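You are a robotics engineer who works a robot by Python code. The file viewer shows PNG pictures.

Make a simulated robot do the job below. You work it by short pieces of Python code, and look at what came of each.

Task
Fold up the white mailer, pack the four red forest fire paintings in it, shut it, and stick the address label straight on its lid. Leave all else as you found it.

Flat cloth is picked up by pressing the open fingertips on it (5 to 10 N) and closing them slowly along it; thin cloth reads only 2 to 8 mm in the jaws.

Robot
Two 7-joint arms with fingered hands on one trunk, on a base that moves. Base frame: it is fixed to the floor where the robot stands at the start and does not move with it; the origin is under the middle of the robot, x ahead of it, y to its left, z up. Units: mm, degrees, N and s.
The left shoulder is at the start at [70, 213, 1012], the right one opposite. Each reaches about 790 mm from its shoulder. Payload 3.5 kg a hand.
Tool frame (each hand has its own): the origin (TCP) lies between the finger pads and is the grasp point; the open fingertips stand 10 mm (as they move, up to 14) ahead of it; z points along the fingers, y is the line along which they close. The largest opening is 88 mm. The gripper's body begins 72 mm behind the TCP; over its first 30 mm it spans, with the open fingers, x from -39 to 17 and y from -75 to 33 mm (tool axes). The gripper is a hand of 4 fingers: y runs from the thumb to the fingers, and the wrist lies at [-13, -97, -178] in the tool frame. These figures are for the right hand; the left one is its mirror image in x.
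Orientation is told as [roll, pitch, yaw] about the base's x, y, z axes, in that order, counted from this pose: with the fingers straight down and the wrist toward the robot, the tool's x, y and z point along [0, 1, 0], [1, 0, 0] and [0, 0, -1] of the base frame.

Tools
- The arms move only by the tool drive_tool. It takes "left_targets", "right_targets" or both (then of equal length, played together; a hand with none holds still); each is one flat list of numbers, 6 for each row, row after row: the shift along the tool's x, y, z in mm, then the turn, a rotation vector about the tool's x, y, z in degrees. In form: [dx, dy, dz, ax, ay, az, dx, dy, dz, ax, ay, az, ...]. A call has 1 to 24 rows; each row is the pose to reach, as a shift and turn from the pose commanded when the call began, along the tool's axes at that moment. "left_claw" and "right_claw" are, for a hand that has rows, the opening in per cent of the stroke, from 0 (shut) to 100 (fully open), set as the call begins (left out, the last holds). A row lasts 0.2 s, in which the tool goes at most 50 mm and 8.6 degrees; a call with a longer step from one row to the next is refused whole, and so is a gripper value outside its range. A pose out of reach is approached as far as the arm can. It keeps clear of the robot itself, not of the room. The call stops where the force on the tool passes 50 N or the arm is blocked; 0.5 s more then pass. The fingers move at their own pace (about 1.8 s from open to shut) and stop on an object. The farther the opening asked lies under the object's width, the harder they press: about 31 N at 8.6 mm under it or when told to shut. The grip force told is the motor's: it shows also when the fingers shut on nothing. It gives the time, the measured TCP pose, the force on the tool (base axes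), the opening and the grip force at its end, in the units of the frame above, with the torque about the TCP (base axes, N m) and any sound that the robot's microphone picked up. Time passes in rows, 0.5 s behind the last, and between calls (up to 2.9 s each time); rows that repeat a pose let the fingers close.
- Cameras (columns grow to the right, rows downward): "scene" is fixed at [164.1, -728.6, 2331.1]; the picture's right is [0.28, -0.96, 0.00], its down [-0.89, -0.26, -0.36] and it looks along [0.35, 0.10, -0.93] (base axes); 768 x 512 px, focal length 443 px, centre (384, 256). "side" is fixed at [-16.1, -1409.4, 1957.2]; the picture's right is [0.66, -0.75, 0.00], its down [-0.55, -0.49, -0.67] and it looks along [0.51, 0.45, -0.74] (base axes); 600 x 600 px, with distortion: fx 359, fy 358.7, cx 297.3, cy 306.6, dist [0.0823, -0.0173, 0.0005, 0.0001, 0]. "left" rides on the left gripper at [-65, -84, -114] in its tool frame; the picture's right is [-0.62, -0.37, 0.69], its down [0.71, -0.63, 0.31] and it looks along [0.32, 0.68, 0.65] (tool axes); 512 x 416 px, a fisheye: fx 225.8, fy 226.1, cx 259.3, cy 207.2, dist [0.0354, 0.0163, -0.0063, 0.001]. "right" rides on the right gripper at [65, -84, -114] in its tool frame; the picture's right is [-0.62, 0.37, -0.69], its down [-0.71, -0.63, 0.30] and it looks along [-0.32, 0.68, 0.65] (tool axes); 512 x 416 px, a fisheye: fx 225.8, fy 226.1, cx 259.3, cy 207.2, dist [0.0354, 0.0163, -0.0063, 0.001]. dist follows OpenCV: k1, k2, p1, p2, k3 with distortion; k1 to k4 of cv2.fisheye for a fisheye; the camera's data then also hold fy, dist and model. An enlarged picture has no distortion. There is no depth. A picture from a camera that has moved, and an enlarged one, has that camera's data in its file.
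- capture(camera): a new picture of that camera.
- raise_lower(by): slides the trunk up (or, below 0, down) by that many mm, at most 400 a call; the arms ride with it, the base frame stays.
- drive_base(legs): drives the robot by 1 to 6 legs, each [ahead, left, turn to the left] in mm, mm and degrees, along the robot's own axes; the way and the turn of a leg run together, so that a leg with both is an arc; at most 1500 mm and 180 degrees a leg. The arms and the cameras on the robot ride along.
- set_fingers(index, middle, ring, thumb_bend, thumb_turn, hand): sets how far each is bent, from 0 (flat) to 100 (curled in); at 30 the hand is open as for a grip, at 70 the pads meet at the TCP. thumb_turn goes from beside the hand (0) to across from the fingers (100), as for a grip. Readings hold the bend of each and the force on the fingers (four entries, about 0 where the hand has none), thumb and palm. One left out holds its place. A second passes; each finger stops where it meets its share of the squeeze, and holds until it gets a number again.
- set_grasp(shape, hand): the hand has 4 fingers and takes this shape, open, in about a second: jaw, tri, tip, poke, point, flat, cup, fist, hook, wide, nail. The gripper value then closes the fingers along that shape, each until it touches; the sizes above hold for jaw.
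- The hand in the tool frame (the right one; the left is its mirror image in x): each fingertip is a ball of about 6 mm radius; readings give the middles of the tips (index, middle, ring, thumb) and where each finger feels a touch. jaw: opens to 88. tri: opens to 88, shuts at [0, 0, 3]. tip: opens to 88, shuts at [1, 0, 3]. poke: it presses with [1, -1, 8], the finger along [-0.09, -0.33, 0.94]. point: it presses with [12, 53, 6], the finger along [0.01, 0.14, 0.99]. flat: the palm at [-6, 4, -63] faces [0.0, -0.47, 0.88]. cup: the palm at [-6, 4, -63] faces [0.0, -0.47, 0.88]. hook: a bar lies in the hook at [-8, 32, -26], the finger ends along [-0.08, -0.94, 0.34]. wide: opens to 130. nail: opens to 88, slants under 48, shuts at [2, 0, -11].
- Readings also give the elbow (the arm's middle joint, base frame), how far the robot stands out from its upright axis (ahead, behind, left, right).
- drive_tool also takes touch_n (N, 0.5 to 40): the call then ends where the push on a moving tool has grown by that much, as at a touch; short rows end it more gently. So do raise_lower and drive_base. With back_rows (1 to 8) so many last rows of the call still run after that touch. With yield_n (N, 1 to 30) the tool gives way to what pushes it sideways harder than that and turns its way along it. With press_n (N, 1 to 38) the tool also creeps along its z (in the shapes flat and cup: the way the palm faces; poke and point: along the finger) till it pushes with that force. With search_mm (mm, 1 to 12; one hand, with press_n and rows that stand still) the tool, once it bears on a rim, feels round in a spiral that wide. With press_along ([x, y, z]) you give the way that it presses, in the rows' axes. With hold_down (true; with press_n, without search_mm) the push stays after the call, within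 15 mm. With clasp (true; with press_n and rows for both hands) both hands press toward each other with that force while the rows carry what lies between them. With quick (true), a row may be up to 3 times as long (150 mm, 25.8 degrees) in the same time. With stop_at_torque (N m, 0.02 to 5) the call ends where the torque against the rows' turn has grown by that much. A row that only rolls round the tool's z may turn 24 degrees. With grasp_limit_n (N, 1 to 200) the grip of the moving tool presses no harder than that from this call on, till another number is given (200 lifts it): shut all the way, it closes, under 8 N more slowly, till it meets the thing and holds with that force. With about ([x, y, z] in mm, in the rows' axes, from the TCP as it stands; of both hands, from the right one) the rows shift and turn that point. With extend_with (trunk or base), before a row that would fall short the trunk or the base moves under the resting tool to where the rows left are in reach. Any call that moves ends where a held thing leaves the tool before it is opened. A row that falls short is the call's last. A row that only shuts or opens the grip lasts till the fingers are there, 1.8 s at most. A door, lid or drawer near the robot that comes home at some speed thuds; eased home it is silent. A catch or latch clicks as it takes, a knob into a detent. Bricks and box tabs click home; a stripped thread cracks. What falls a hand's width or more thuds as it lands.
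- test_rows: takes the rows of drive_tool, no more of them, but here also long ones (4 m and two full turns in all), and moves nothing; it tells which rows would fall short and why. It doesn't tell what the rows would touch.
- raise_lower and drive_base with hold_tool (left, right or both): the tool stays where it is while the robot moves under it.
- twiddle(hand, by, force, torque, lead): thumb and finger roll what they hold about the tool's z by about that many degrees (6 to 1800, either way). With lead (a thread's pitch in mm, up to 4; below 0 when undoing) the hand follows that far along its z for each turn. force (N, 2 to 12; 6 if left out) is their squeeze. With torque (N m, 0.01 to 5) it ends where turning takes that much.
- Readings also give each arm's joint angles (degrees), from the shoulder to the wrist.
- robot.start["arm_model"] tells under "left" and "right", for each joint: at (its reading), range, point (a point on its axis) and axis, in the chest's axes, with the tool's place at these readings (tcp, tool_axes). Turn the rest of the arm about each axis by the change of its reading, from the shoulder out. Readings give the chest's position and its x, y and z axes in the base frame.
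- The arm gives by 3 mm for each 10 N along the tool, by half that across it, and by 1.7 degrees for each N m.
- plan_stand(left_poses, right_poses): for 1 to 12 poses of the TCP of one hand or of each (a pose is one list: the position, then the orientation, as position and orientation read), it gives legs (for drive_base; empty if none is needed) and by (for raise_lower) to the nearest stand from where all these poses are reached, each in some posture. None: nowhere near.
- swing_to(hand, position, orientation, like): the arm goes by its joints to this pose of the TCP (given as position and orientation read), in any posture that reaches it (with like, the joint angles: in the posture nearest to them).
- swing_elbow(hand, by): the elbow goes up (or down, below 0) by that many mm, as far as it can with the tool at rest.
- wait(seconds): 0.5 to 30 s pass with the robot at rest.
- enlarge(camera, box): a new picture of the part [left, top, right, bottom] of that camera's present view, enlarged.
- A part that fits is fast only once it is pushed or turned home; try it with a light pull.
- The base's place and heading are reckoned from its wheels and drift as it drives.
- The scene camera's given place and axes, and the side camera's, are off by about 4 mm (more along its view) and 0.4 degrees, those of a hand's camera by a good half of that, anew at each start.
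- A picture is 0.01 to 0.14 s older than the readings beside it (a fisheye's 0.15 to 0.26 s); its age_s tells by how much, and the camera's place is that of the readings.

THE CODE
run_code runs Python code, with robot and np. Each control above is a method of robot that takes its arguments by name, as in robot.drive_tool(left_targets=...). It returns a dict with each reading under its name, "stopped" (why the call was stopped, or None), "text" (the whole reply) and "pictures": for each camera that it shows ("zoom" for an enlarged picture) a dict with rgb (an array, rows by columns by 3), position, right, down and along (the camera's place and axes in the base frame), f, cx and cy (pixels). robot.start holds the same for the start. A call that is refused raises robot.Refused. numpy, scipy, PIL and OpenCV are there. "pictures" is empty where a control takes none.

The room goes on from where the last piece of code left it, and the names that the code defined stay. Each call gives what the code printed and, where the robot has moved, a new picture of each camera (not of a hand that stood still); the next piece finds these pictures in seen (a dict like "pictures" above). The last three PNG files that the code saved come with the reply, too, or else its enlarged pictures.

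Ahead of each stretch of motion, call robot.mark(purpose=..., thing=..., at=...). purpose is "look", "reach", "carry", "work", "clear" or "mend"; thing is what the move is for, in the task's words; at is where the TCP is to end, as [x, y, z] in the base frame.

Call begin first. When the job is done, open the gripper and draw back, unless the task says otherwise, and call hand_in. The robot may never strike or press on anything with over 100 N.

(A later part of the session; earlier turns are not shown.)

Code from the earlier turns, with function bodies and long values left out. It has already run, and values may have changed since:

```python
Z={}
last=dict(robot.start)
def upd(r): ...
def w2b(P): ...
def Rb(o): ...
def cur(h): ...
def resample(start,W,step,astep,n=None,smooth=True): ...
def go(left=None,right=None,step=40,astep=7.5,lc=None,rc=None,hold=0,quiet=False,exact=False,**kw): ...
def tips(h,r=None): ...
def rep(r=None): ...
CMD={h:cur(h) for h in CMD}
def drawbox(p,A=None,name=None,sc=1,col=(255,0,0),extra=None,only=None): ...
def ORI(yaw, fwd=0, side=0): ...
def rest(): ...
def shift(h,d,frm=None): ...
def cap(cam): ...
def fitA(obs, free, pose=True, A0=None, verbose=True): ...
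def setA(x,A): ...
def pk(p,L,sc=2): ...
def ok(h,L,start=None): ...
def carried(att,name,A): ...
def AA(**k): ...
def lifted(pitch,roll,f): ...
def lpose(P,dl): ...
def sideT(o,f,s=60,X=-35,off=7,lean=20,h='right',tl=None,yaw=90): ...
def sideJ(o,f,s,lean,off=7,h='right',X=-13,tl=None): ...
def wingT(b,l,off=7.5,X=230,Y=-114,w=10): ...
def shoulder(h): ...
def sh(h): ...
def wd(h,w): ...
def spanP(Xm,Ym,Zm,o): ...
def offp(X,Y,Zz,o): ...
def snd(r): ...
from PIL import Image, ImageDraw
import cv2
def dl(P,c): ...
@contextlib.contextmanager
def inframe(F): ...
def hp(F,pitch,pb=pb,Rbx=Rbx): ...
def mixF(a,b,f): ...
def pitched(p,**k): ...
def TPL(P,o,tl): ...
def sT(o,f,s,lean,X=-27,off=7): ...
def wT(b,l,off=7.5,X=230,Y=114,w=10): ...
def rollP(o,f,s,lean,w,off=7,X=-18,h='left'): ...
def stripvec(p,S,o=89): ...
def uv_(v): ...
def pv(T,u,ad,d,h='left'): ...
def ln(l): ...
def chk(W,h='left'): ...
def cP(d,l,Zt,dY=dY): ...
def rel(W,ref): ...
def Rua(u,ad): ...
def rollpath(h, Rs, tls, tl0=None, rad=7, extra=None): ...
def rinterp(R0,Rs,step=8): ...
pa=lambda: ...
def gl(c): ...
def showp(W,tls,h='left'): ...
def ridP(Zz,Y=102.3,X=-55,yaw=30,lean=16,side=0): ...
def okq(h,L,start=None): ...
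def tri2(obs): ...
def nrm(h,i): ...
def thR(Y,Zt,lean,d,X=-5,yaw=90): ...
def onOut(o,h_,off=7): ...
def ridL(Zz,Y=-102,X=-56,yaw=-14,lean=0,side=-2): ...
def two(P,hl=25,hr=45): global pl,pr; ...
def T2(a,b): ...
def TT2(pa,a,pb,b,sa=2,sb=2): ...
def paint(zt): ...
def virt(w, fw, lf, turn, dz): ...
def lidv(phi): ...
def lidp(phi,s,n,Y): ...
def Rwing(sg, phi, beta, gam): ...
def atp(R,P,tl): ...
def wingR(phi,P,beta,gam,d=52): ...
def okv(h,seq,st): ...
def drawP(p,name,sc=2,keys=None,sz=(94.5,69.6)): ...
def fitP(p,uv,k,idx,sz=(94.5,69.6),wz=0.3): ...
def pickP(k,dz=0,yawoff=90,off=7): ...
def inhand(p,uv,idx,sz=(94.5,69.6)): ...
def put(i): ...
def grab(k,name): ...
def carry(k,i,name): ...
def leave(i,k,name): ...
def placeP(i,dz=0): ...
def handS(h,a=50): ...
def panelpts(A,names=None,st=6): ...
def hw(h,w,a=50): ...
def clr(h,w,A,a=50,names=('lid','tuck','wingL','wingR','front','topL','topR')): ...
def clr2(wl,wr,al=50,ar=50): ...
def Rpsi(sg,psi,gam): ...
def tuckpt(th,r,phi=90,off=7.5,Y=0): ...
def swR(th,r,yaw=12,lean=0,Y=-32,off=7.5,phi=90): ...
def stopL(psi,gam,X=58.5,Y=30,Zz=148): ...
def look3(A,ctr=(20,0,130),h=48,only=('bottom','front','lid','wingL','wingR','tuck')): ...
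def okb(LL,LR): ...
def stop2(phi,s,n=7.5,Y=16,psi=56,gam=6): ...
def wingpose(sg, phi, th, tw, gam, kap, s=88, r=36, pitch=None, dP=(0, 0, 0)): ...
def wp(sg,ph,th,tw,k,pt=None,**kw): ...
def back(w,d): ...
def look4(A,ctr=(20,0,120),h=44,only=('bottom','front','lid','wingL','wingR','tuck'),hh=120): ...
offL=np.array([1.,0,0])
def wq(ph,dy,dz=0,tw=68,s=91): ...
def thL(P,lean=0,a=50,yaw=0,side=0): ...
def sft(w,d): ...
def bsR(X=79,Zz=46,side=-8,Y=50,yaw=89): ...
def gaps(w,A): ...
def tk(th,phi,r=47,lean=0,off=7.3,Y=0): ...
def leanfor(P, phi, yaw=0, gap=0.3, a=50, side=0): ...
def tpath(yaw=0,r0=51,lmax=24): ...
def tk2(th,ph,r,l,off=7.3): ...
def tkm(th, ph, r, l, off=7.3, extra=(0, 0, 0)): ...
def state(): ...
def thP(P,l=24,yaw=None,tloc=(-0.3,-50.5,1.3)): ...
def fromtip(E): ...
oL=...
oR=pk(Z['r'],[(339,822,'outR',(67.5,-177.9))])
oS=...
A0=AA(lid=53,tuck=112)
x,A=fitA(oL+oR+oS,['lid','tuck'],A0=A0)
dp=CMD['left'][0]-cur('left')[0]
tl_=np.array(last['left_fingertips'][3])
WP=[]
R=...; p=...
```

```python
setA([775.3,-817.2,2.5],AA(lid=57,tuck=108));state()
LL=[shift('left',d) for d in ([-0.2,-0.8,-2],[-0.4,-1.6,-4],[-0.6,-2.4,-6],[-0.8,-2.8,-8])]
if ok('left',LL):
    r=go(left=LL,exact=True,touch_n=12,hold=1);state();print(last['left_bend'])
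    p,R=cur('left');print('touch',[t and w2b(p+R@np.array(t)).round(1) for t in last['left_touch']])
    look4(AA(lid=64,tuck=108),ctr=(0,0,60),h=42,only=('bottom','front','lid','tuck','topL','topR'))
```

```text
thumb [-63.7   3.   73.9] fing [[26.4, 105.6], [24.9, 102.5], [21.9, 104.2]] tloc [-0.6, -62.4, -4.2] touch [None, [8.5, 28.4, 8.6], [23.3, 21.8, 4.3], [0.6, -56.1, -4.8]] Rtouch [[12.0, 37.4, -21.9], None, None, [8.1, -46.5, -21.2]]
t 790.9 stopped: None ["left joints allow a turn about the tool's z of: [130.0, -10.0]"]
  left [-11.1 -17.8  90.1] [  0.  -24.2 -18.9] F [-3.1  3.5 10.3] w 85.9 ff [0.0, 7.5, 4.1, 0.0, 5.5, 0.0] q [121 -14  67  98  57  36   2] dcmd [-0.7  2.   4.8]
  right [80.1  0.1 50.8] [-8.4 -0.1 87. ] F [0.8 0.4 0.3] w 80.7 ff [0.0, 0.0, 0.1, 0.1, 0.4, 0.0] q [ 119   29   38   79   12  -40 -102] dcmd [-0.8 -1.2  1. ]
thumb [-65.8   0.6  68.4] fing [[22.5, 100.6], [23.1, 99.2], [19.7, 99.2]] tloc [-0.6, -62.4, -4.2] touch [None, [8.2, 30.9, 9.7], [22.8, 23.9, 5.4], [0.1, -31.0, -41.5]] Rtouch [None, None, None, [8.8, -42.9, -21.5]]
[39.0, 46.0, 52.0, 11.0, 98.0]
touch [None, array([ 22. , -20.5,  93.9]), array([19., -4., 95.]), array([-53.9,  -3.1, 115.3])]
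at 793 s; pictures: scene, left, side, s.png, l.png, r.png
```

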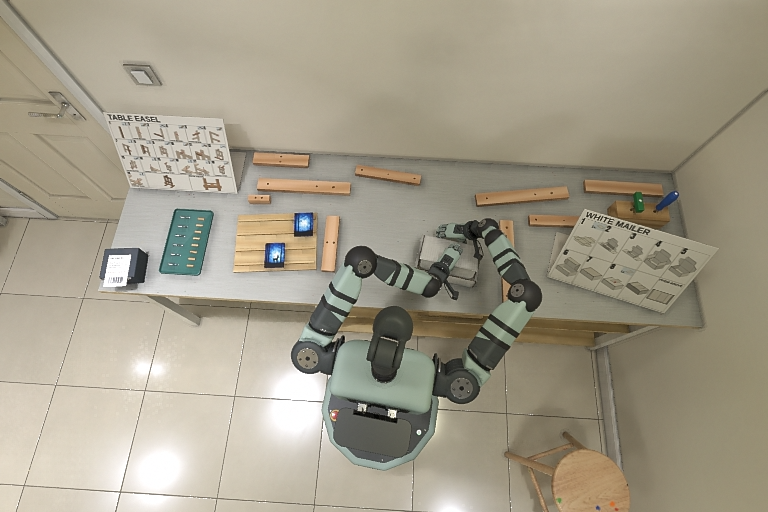

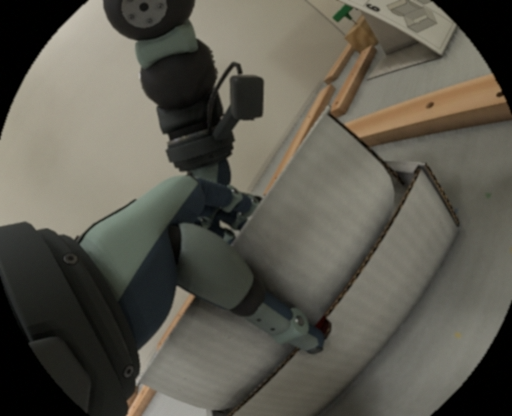

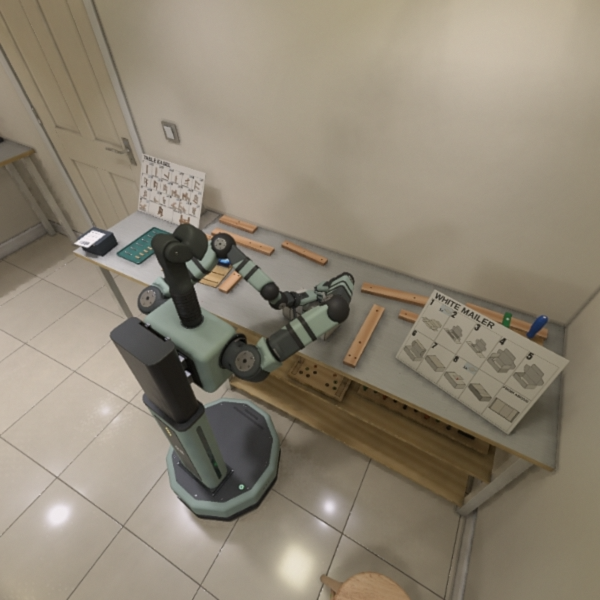

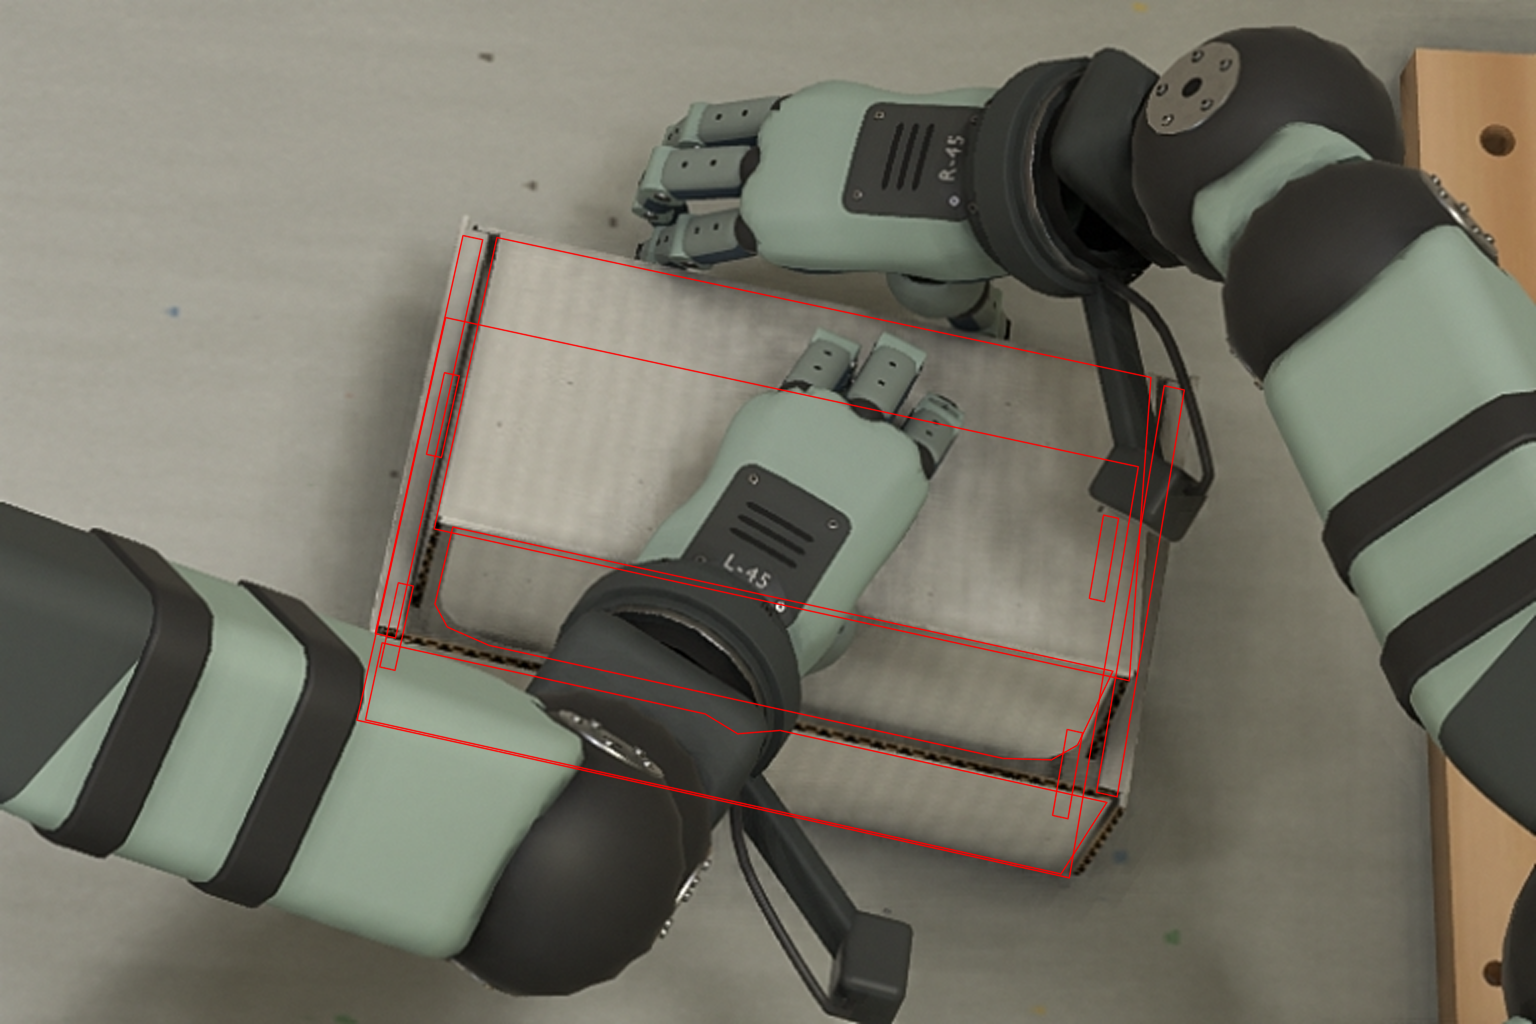

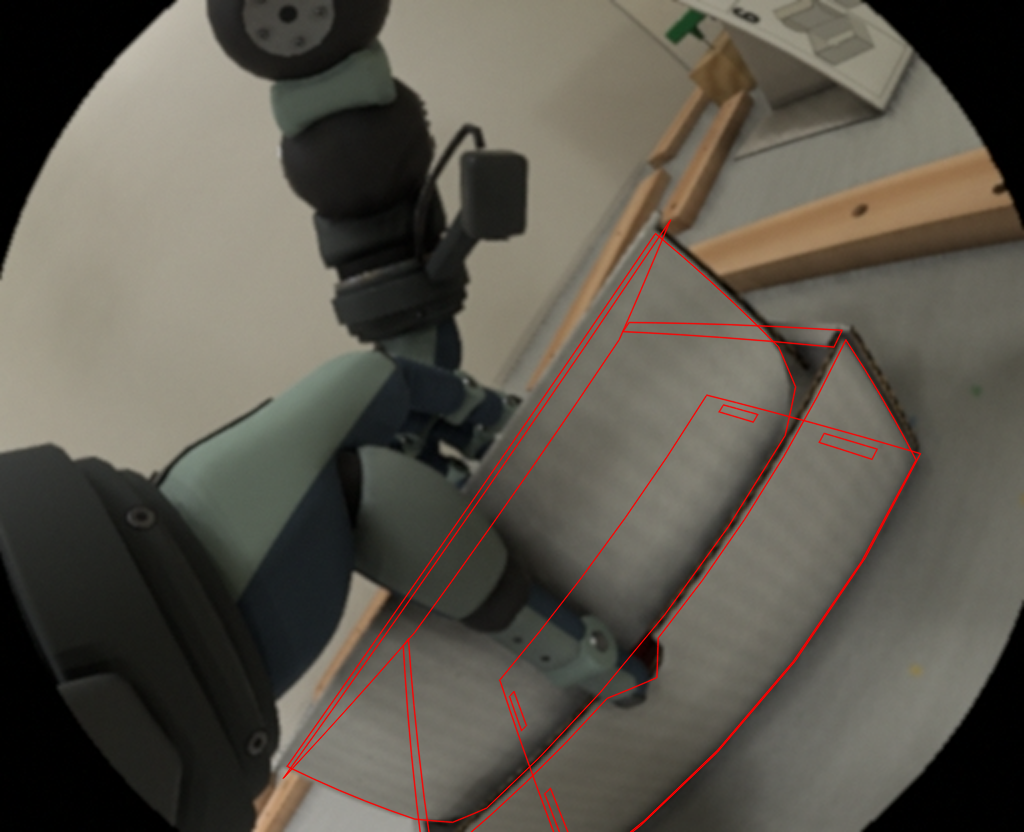

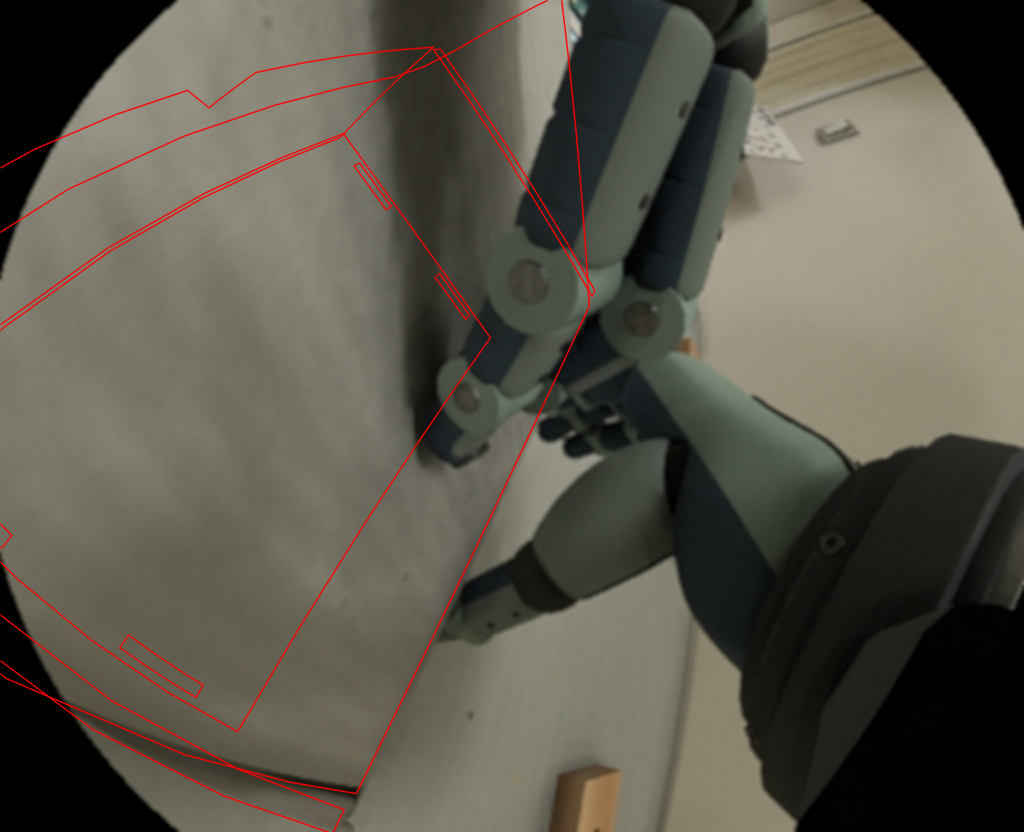

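```python
r=upd(robot.set_fingers(thumb_bend=0,hand='left'));rep();state();print(last['left_bend'])
p,R=cur('left');print('touch',[t and w2b(p+R@np.array(t)).round(1) for t in last['left_touch']])
look4(AA(lid=66,tuck=98),ctr=(0,0,60),h=42,only=('bottom','front','lid','tuck','topL','topR'))
```

```text
t 796.5 stopped: None []
  left [-11.7 -20.7  89. ] [ -0.1 -23.6 -19.2] F [-3.4  1.3  7.1] w 90.3 ff [0.2, 3.8, 3.7, 0.0, 5.6, 0.0] q [121 -14  67  98  57  35   2] dcmd [-1.3 -0.9  3.7]
  right [80.4 -0.6 50.4] [-8.4 -0.2 87. ] F [ 2.3 -0.5  0.5] w 78.4 ff [1.9, 0.0, 0.1, 0.0, 0.6, 0.1] q [ 119   29   38   79   12  -40 -102] dcmd [-0.6 -1.9  0.6]
thumb [-70.7  -0.1  67.5] fing [[22.9, 100.2], [23.5, 99.2], [22.0, 98.9]] tloc [-0.3, -66.7, -5.7] touch [None, [8.2, 32.9, 9.2], [24.0, 26.4, 4.2], [0.2, -32.5, -41.5]] Rtouch [[11.9, 42.8, -22.8], None, None, [8.4, -46.1, -21.7]]
[39.0, 44.0, 50.0, 2.0, 99.0]
touch [None, array([ 22.9, -24.1,  93.8]), array([20.6, -6.6, 95.7]), array([-55.4,  -5.2, 114. ])]
at 799 s; pictures: scene, right, side, s.png, l.png, r.png
```

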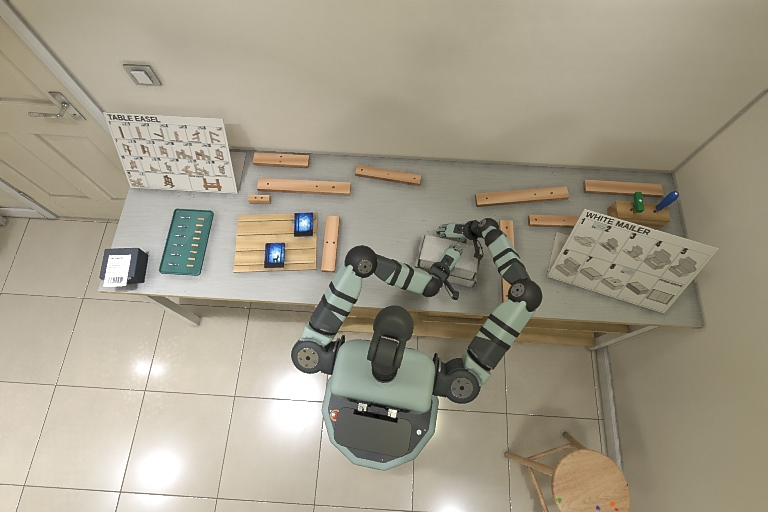

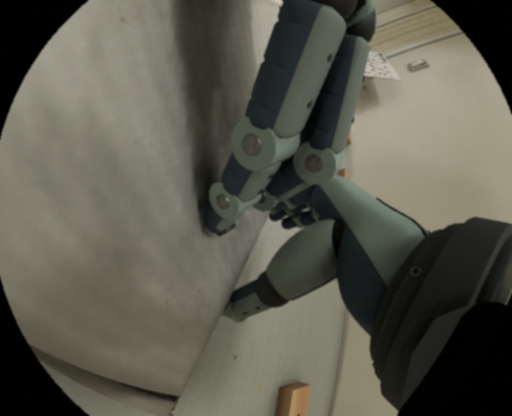

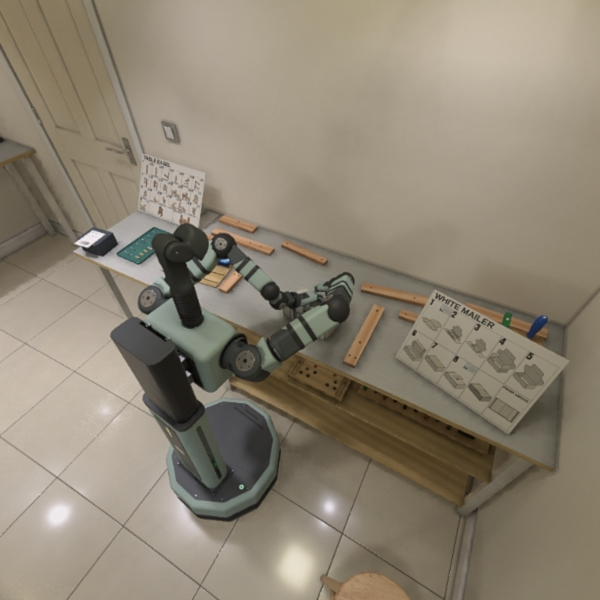

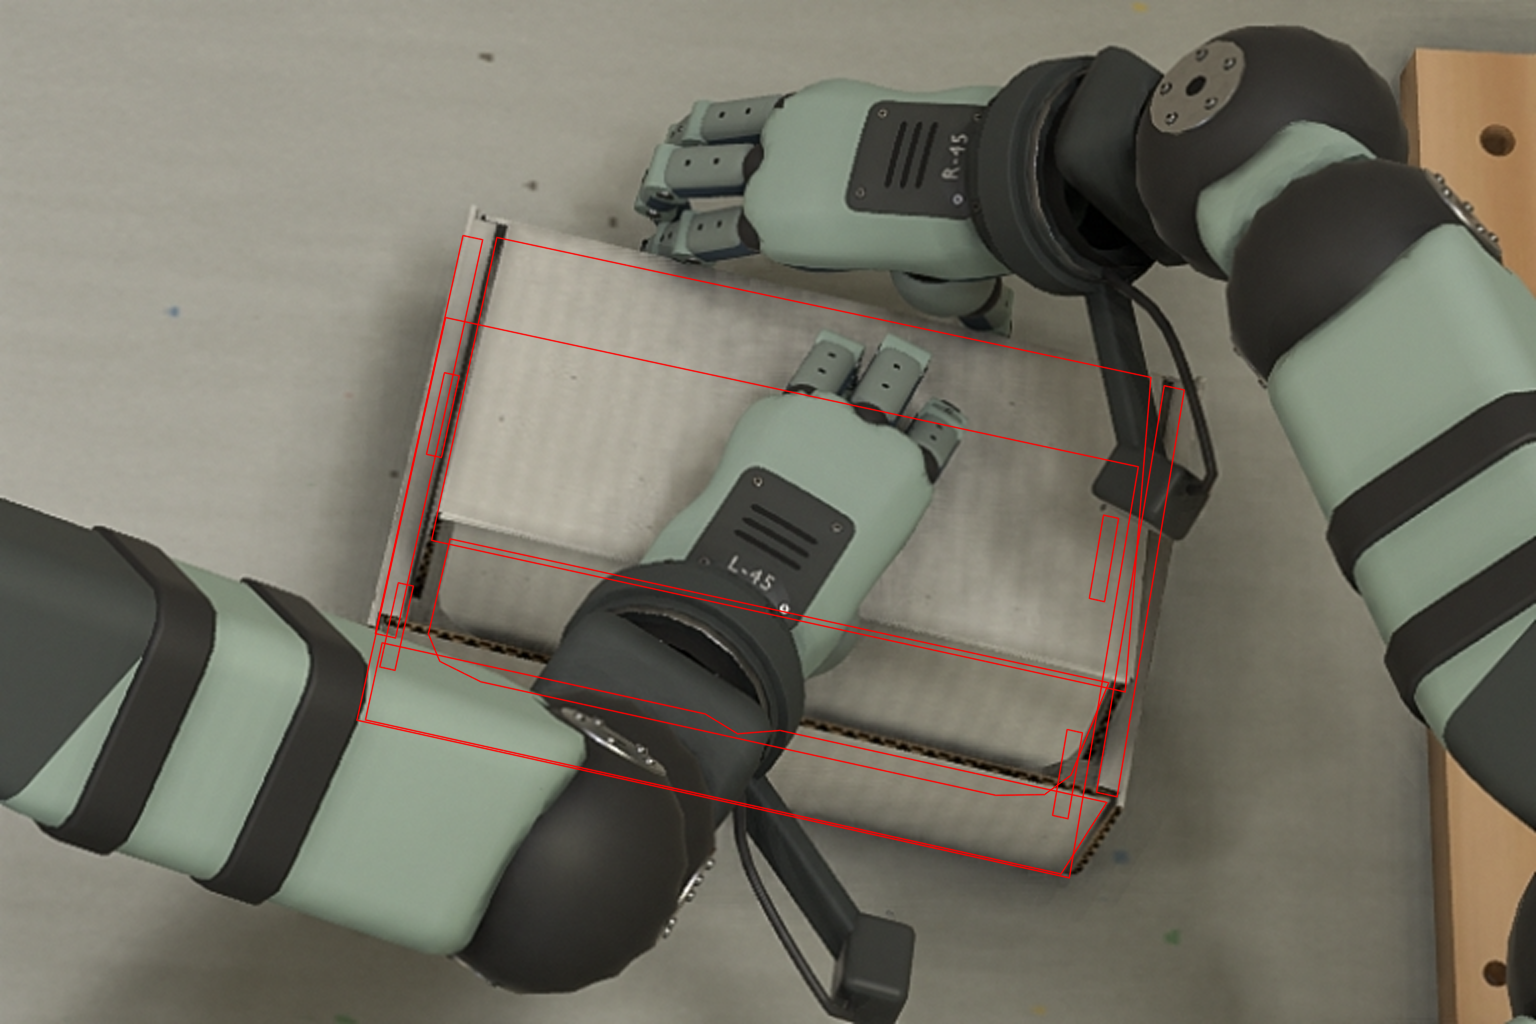

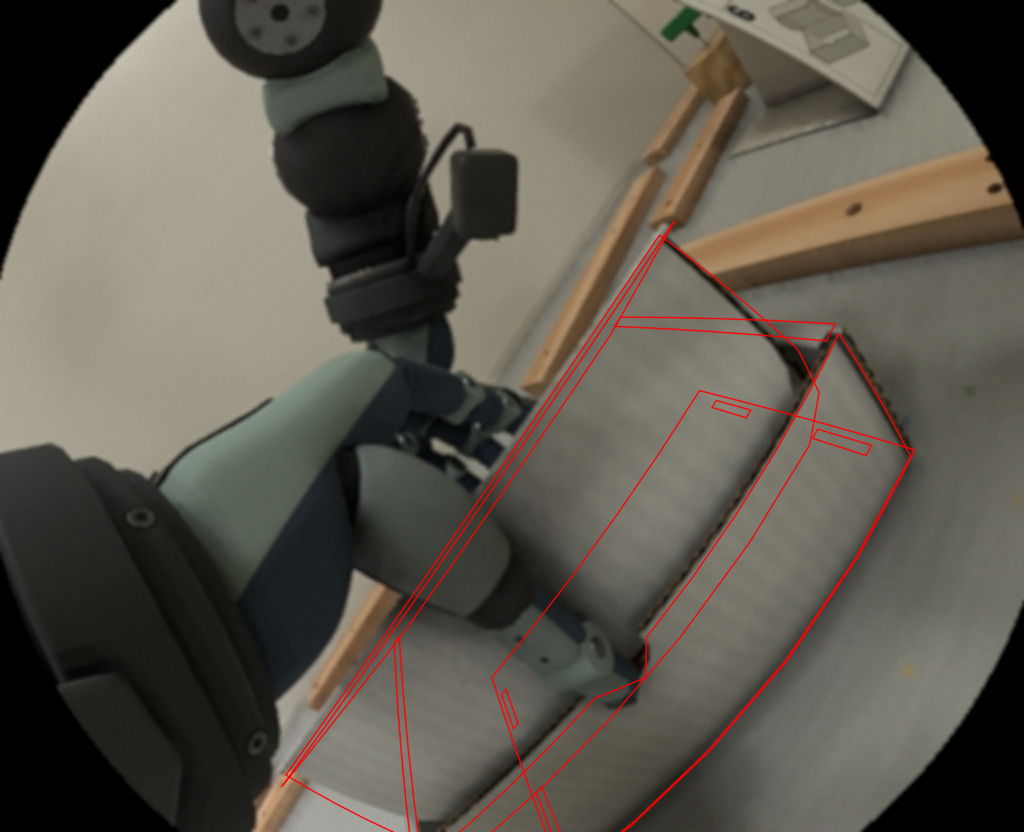

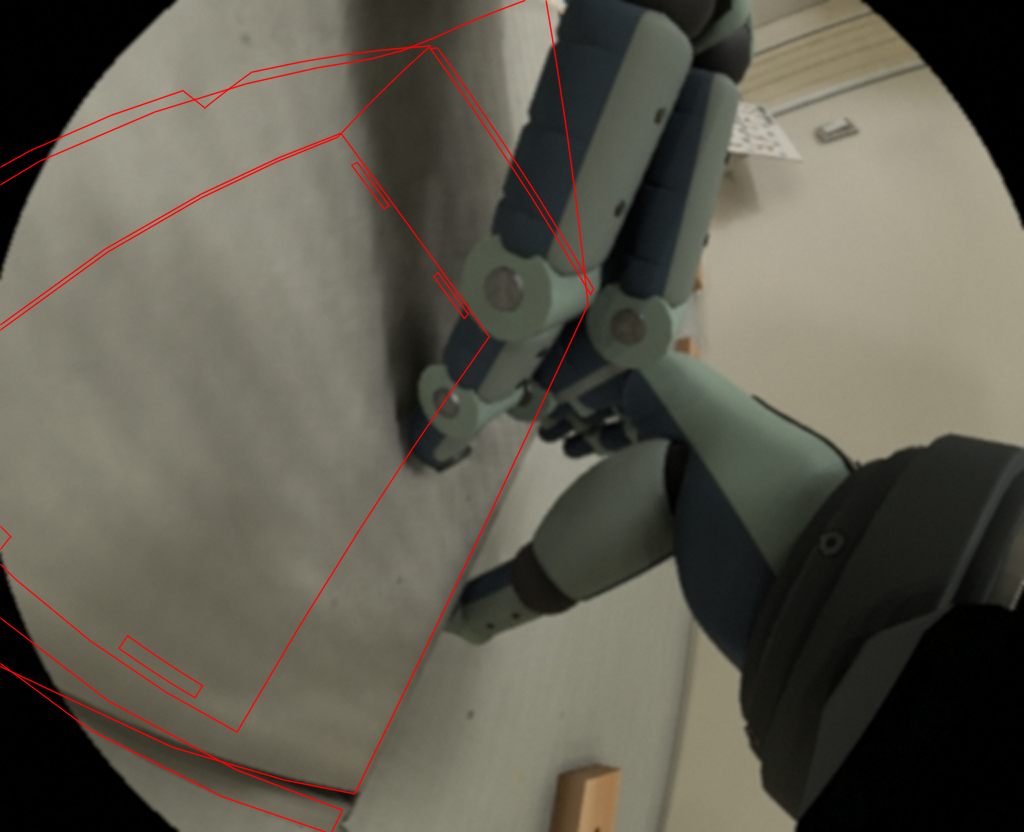

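```python
setA([776.6,-818,2.1],AA(lid=64.5,tuck=102))
r=upd(robot.set_fingers(index=30,middle=30,ring=30,hand='left'));state()
def fL(P,l,yaw=-19): return atp(Rb(ORI(yaw,l,0)),np.array(P,float)-offL,[2,49.3,2.8])
w0=CMD['left']
LL=[sft(w0,[-6,0,0.5]),sft(w0,[-13,0,4]),sft(w0,[-25,2,11])]
LL+=resample(LL[-1],[fL(lidp(25.5,108,-15,-5),14)],14,4)
for w in LL: print(w2b(w[0]),clr('left',w,AA(),names=('lid','tuck','front')),clr2(w,CMD['right']))
if ok('left',LL):
    robot.mark(purpose='reach',thing='white mailer (front of the lid, to press it shut)',at=LL[-1][0].tolist())
    r=go(left=LL,exact=True,hold=1);rest();state()
    look4(AA(),ctr=(0,0,60),h=42,only=('bottom','front','lid','tuck','topL','topR'))
```

```text
thumb [-68.9  -2.   63.1] fing [[29.2, 99.9], [35.9, 99.4], [38.5, 101.3]] tloc [-1.2, -62.3, -3.7] touch [None, None, None, [-1.0, -61.0, 1.6]] Rtouch [[11.7, 38.3, -22.1], None, None, [7.5, -45.7, -22.1]]
[-17.5 -19.   85.8] {'lid': (-5, 45), 'tuck': (-7, 41), 'front': (0, 39)} 14
[-24.5 -19.   89.3] {'lid': (3, 45), 'tuck': (-5, 39), 'front': (-4, 39)} 20
[-36.5 -17.   96.3] {'lid': (7, 0), 'tuck': (8, 39), 'front': (8, 39)} 28
[-45.3 -10.5 102.3] {'lid': (7, 0)} 31
[-54.   -4.1 108.3] {'lid': (8, 0)} 36
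[-62.8   2.4 114.3] {'lid': (8, 0)} 42
[-71.5   8.9 120.3] {'lid': (8, 0)} 49
t 804.6 stopped: None ["left joints allow a turn about the tool's z of: [140.0, -20.0]"]
  left [-71.5   9.  119.7] [ -0.5 -13.7 -18.8] F [ 0.7 -0.1  0.3] w 96.6 ff [0.0, 0.0, 0.1, 0.1, 0.0, 0.0] q [128  -7  77 110  66  21   8] dcmd [ 0.   0.1 -0.6]
  right [79.1 -0.1 49.2] [-8.3 -0.1 87.3] F [0.4 0.9 0.2] w 81.3 ff [0.1, 0.0, 0.0, 0.1, 0.4, 0.1] q [ 119   30   38   79   12  -40 -102] dcmd [-0.5 -2.8 -0.6]
thumb [-131.3   27.6  107.8] fing [[-27.3, 127.4], [-21.1, 127.0], [-18.2, 130.2]] tloc [-3.1, -63.6, -4.4] touch [None, None, None, [-1.0, -61.0, 1.6]] Rtouch [None, None, None, [9.6, -43.7, -22.0]]
at 807 s; pictures: scene, right, left, side, s.png, l.png, r.png
```

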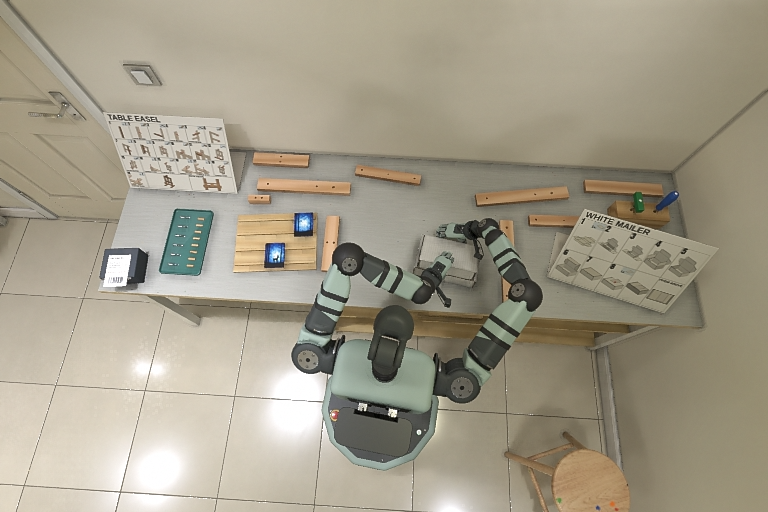

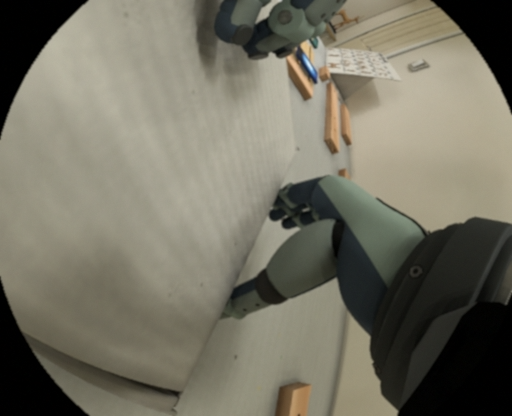

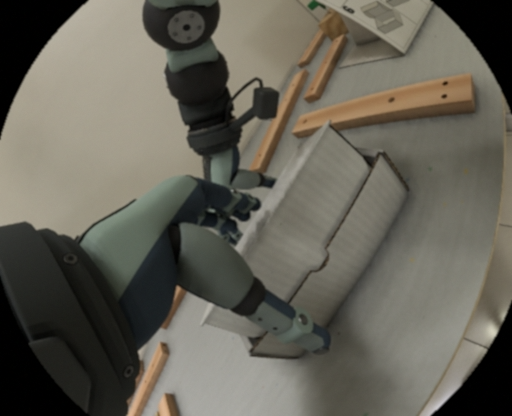

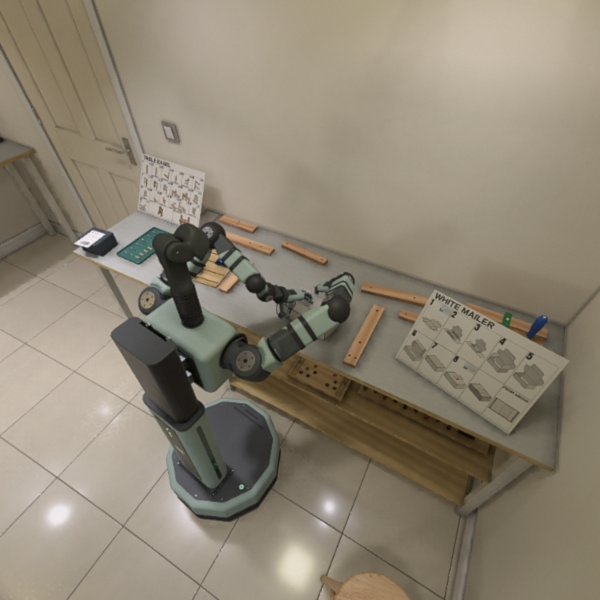

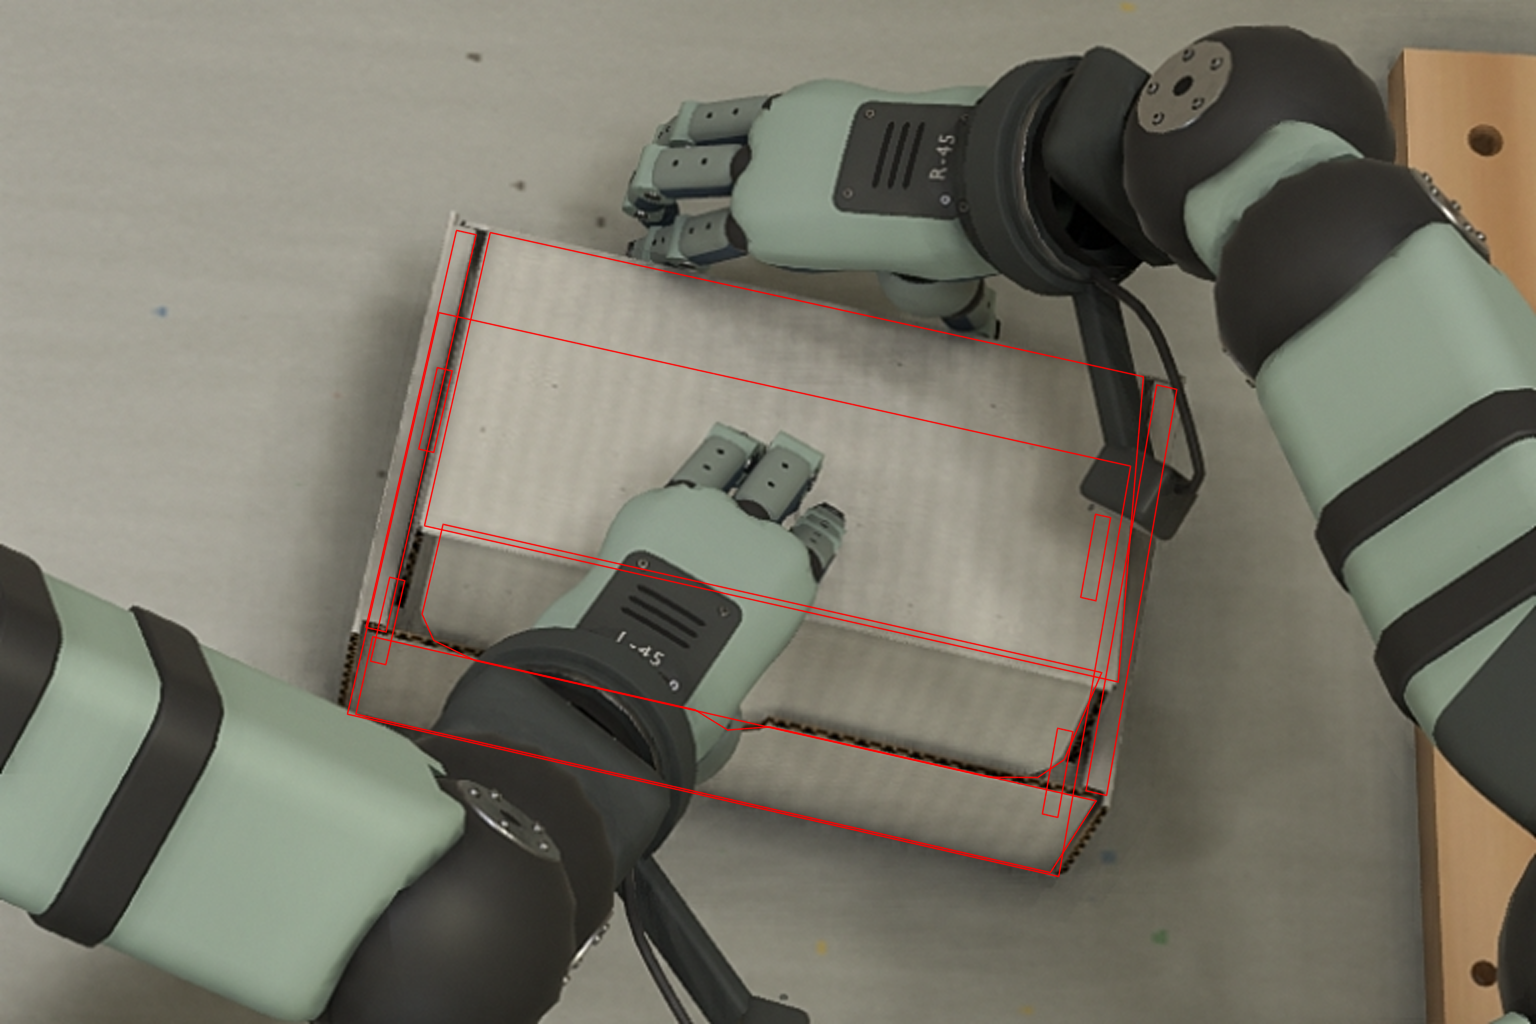

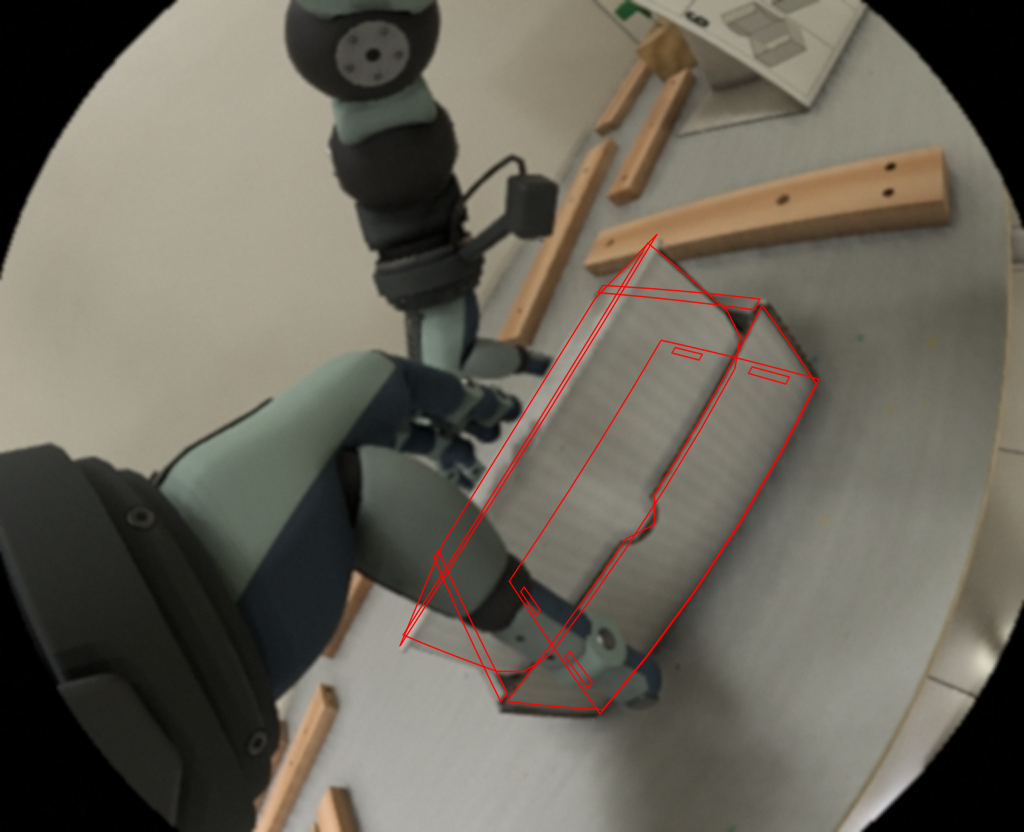

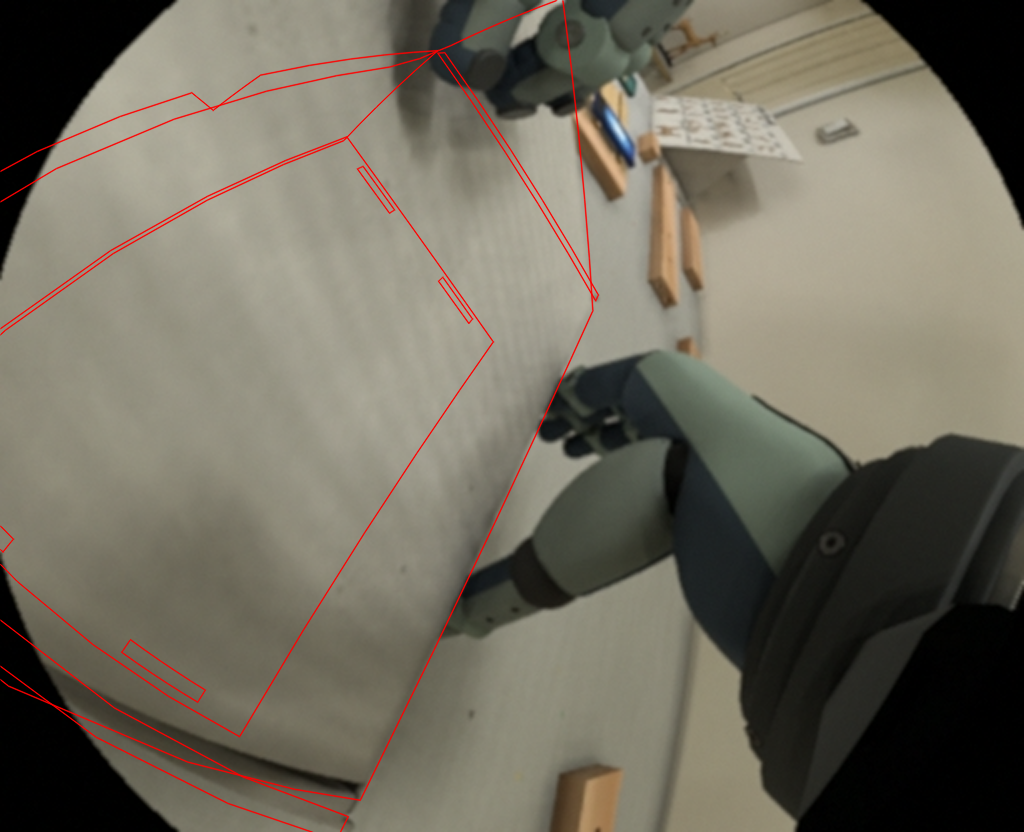

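```python
LL=[fL(lidp(ph,108-0.11*(24-ph),-7.3,-5),13.7-(24-ph)*0.15) for ph in (26,23,20,17,14,11,8,5.5,3.5,2,0.7,-0.5,-1.6,-2.6,-3.5)]
if ok('left',LL):
    robot.mark(purpose='work',thing='white mailer (press the lid shut)',at=LL[-4][0].tolist())
    r=go(left=LL,exact=True,touch_n=9);state();print(snd(r))
    look4(AA(lid=90,tuck=90),ctr=(0,0,60),h=42,only=('bottom','front','lid','topL','topR'))
```

```text
t 812.7 stopped: None ["left joints allow a turn about the tool's z of: [140.0, -10.0]"]
  left [-87.1   7.7  68. ] [  0.1 -10.3 -18.8] F [-2.7  1.4  5.8] w 100.6 ff [0.0, 6.5, 0.1, 0.0, 0.1, 0.0] q [123 -11  73 109  66  24  11] dcmd [-0.8 -1.4  3.1]
  right [78.8  0.4 50.9] [-8.4 -0.1 87.3] F [-0.2 -0.8 -0.1] w 80.5 ff [0.4, 0.1, 0.1, 0.0, 0.2, 0.0] q [ 119   29   38   79   12  -40 -102] dcmd [ 0.3 -1.1  1.6]
thumb [-149.6   25.9   62.4] fing [[-40.4, 74.7], [-35.9, 73.3], [-32.8, 76.8]] tloc [-3.2, -65.9, -6.3] touch [None, [10.2, 52.3, 9.3], None, None] Rtouch [[13.4, 40.6, -22.2], None, None, [9.4, -45.5, -22.3]]
[]
at 815 s; pictures: scene, left, side, s.png, l.png, r.png
```

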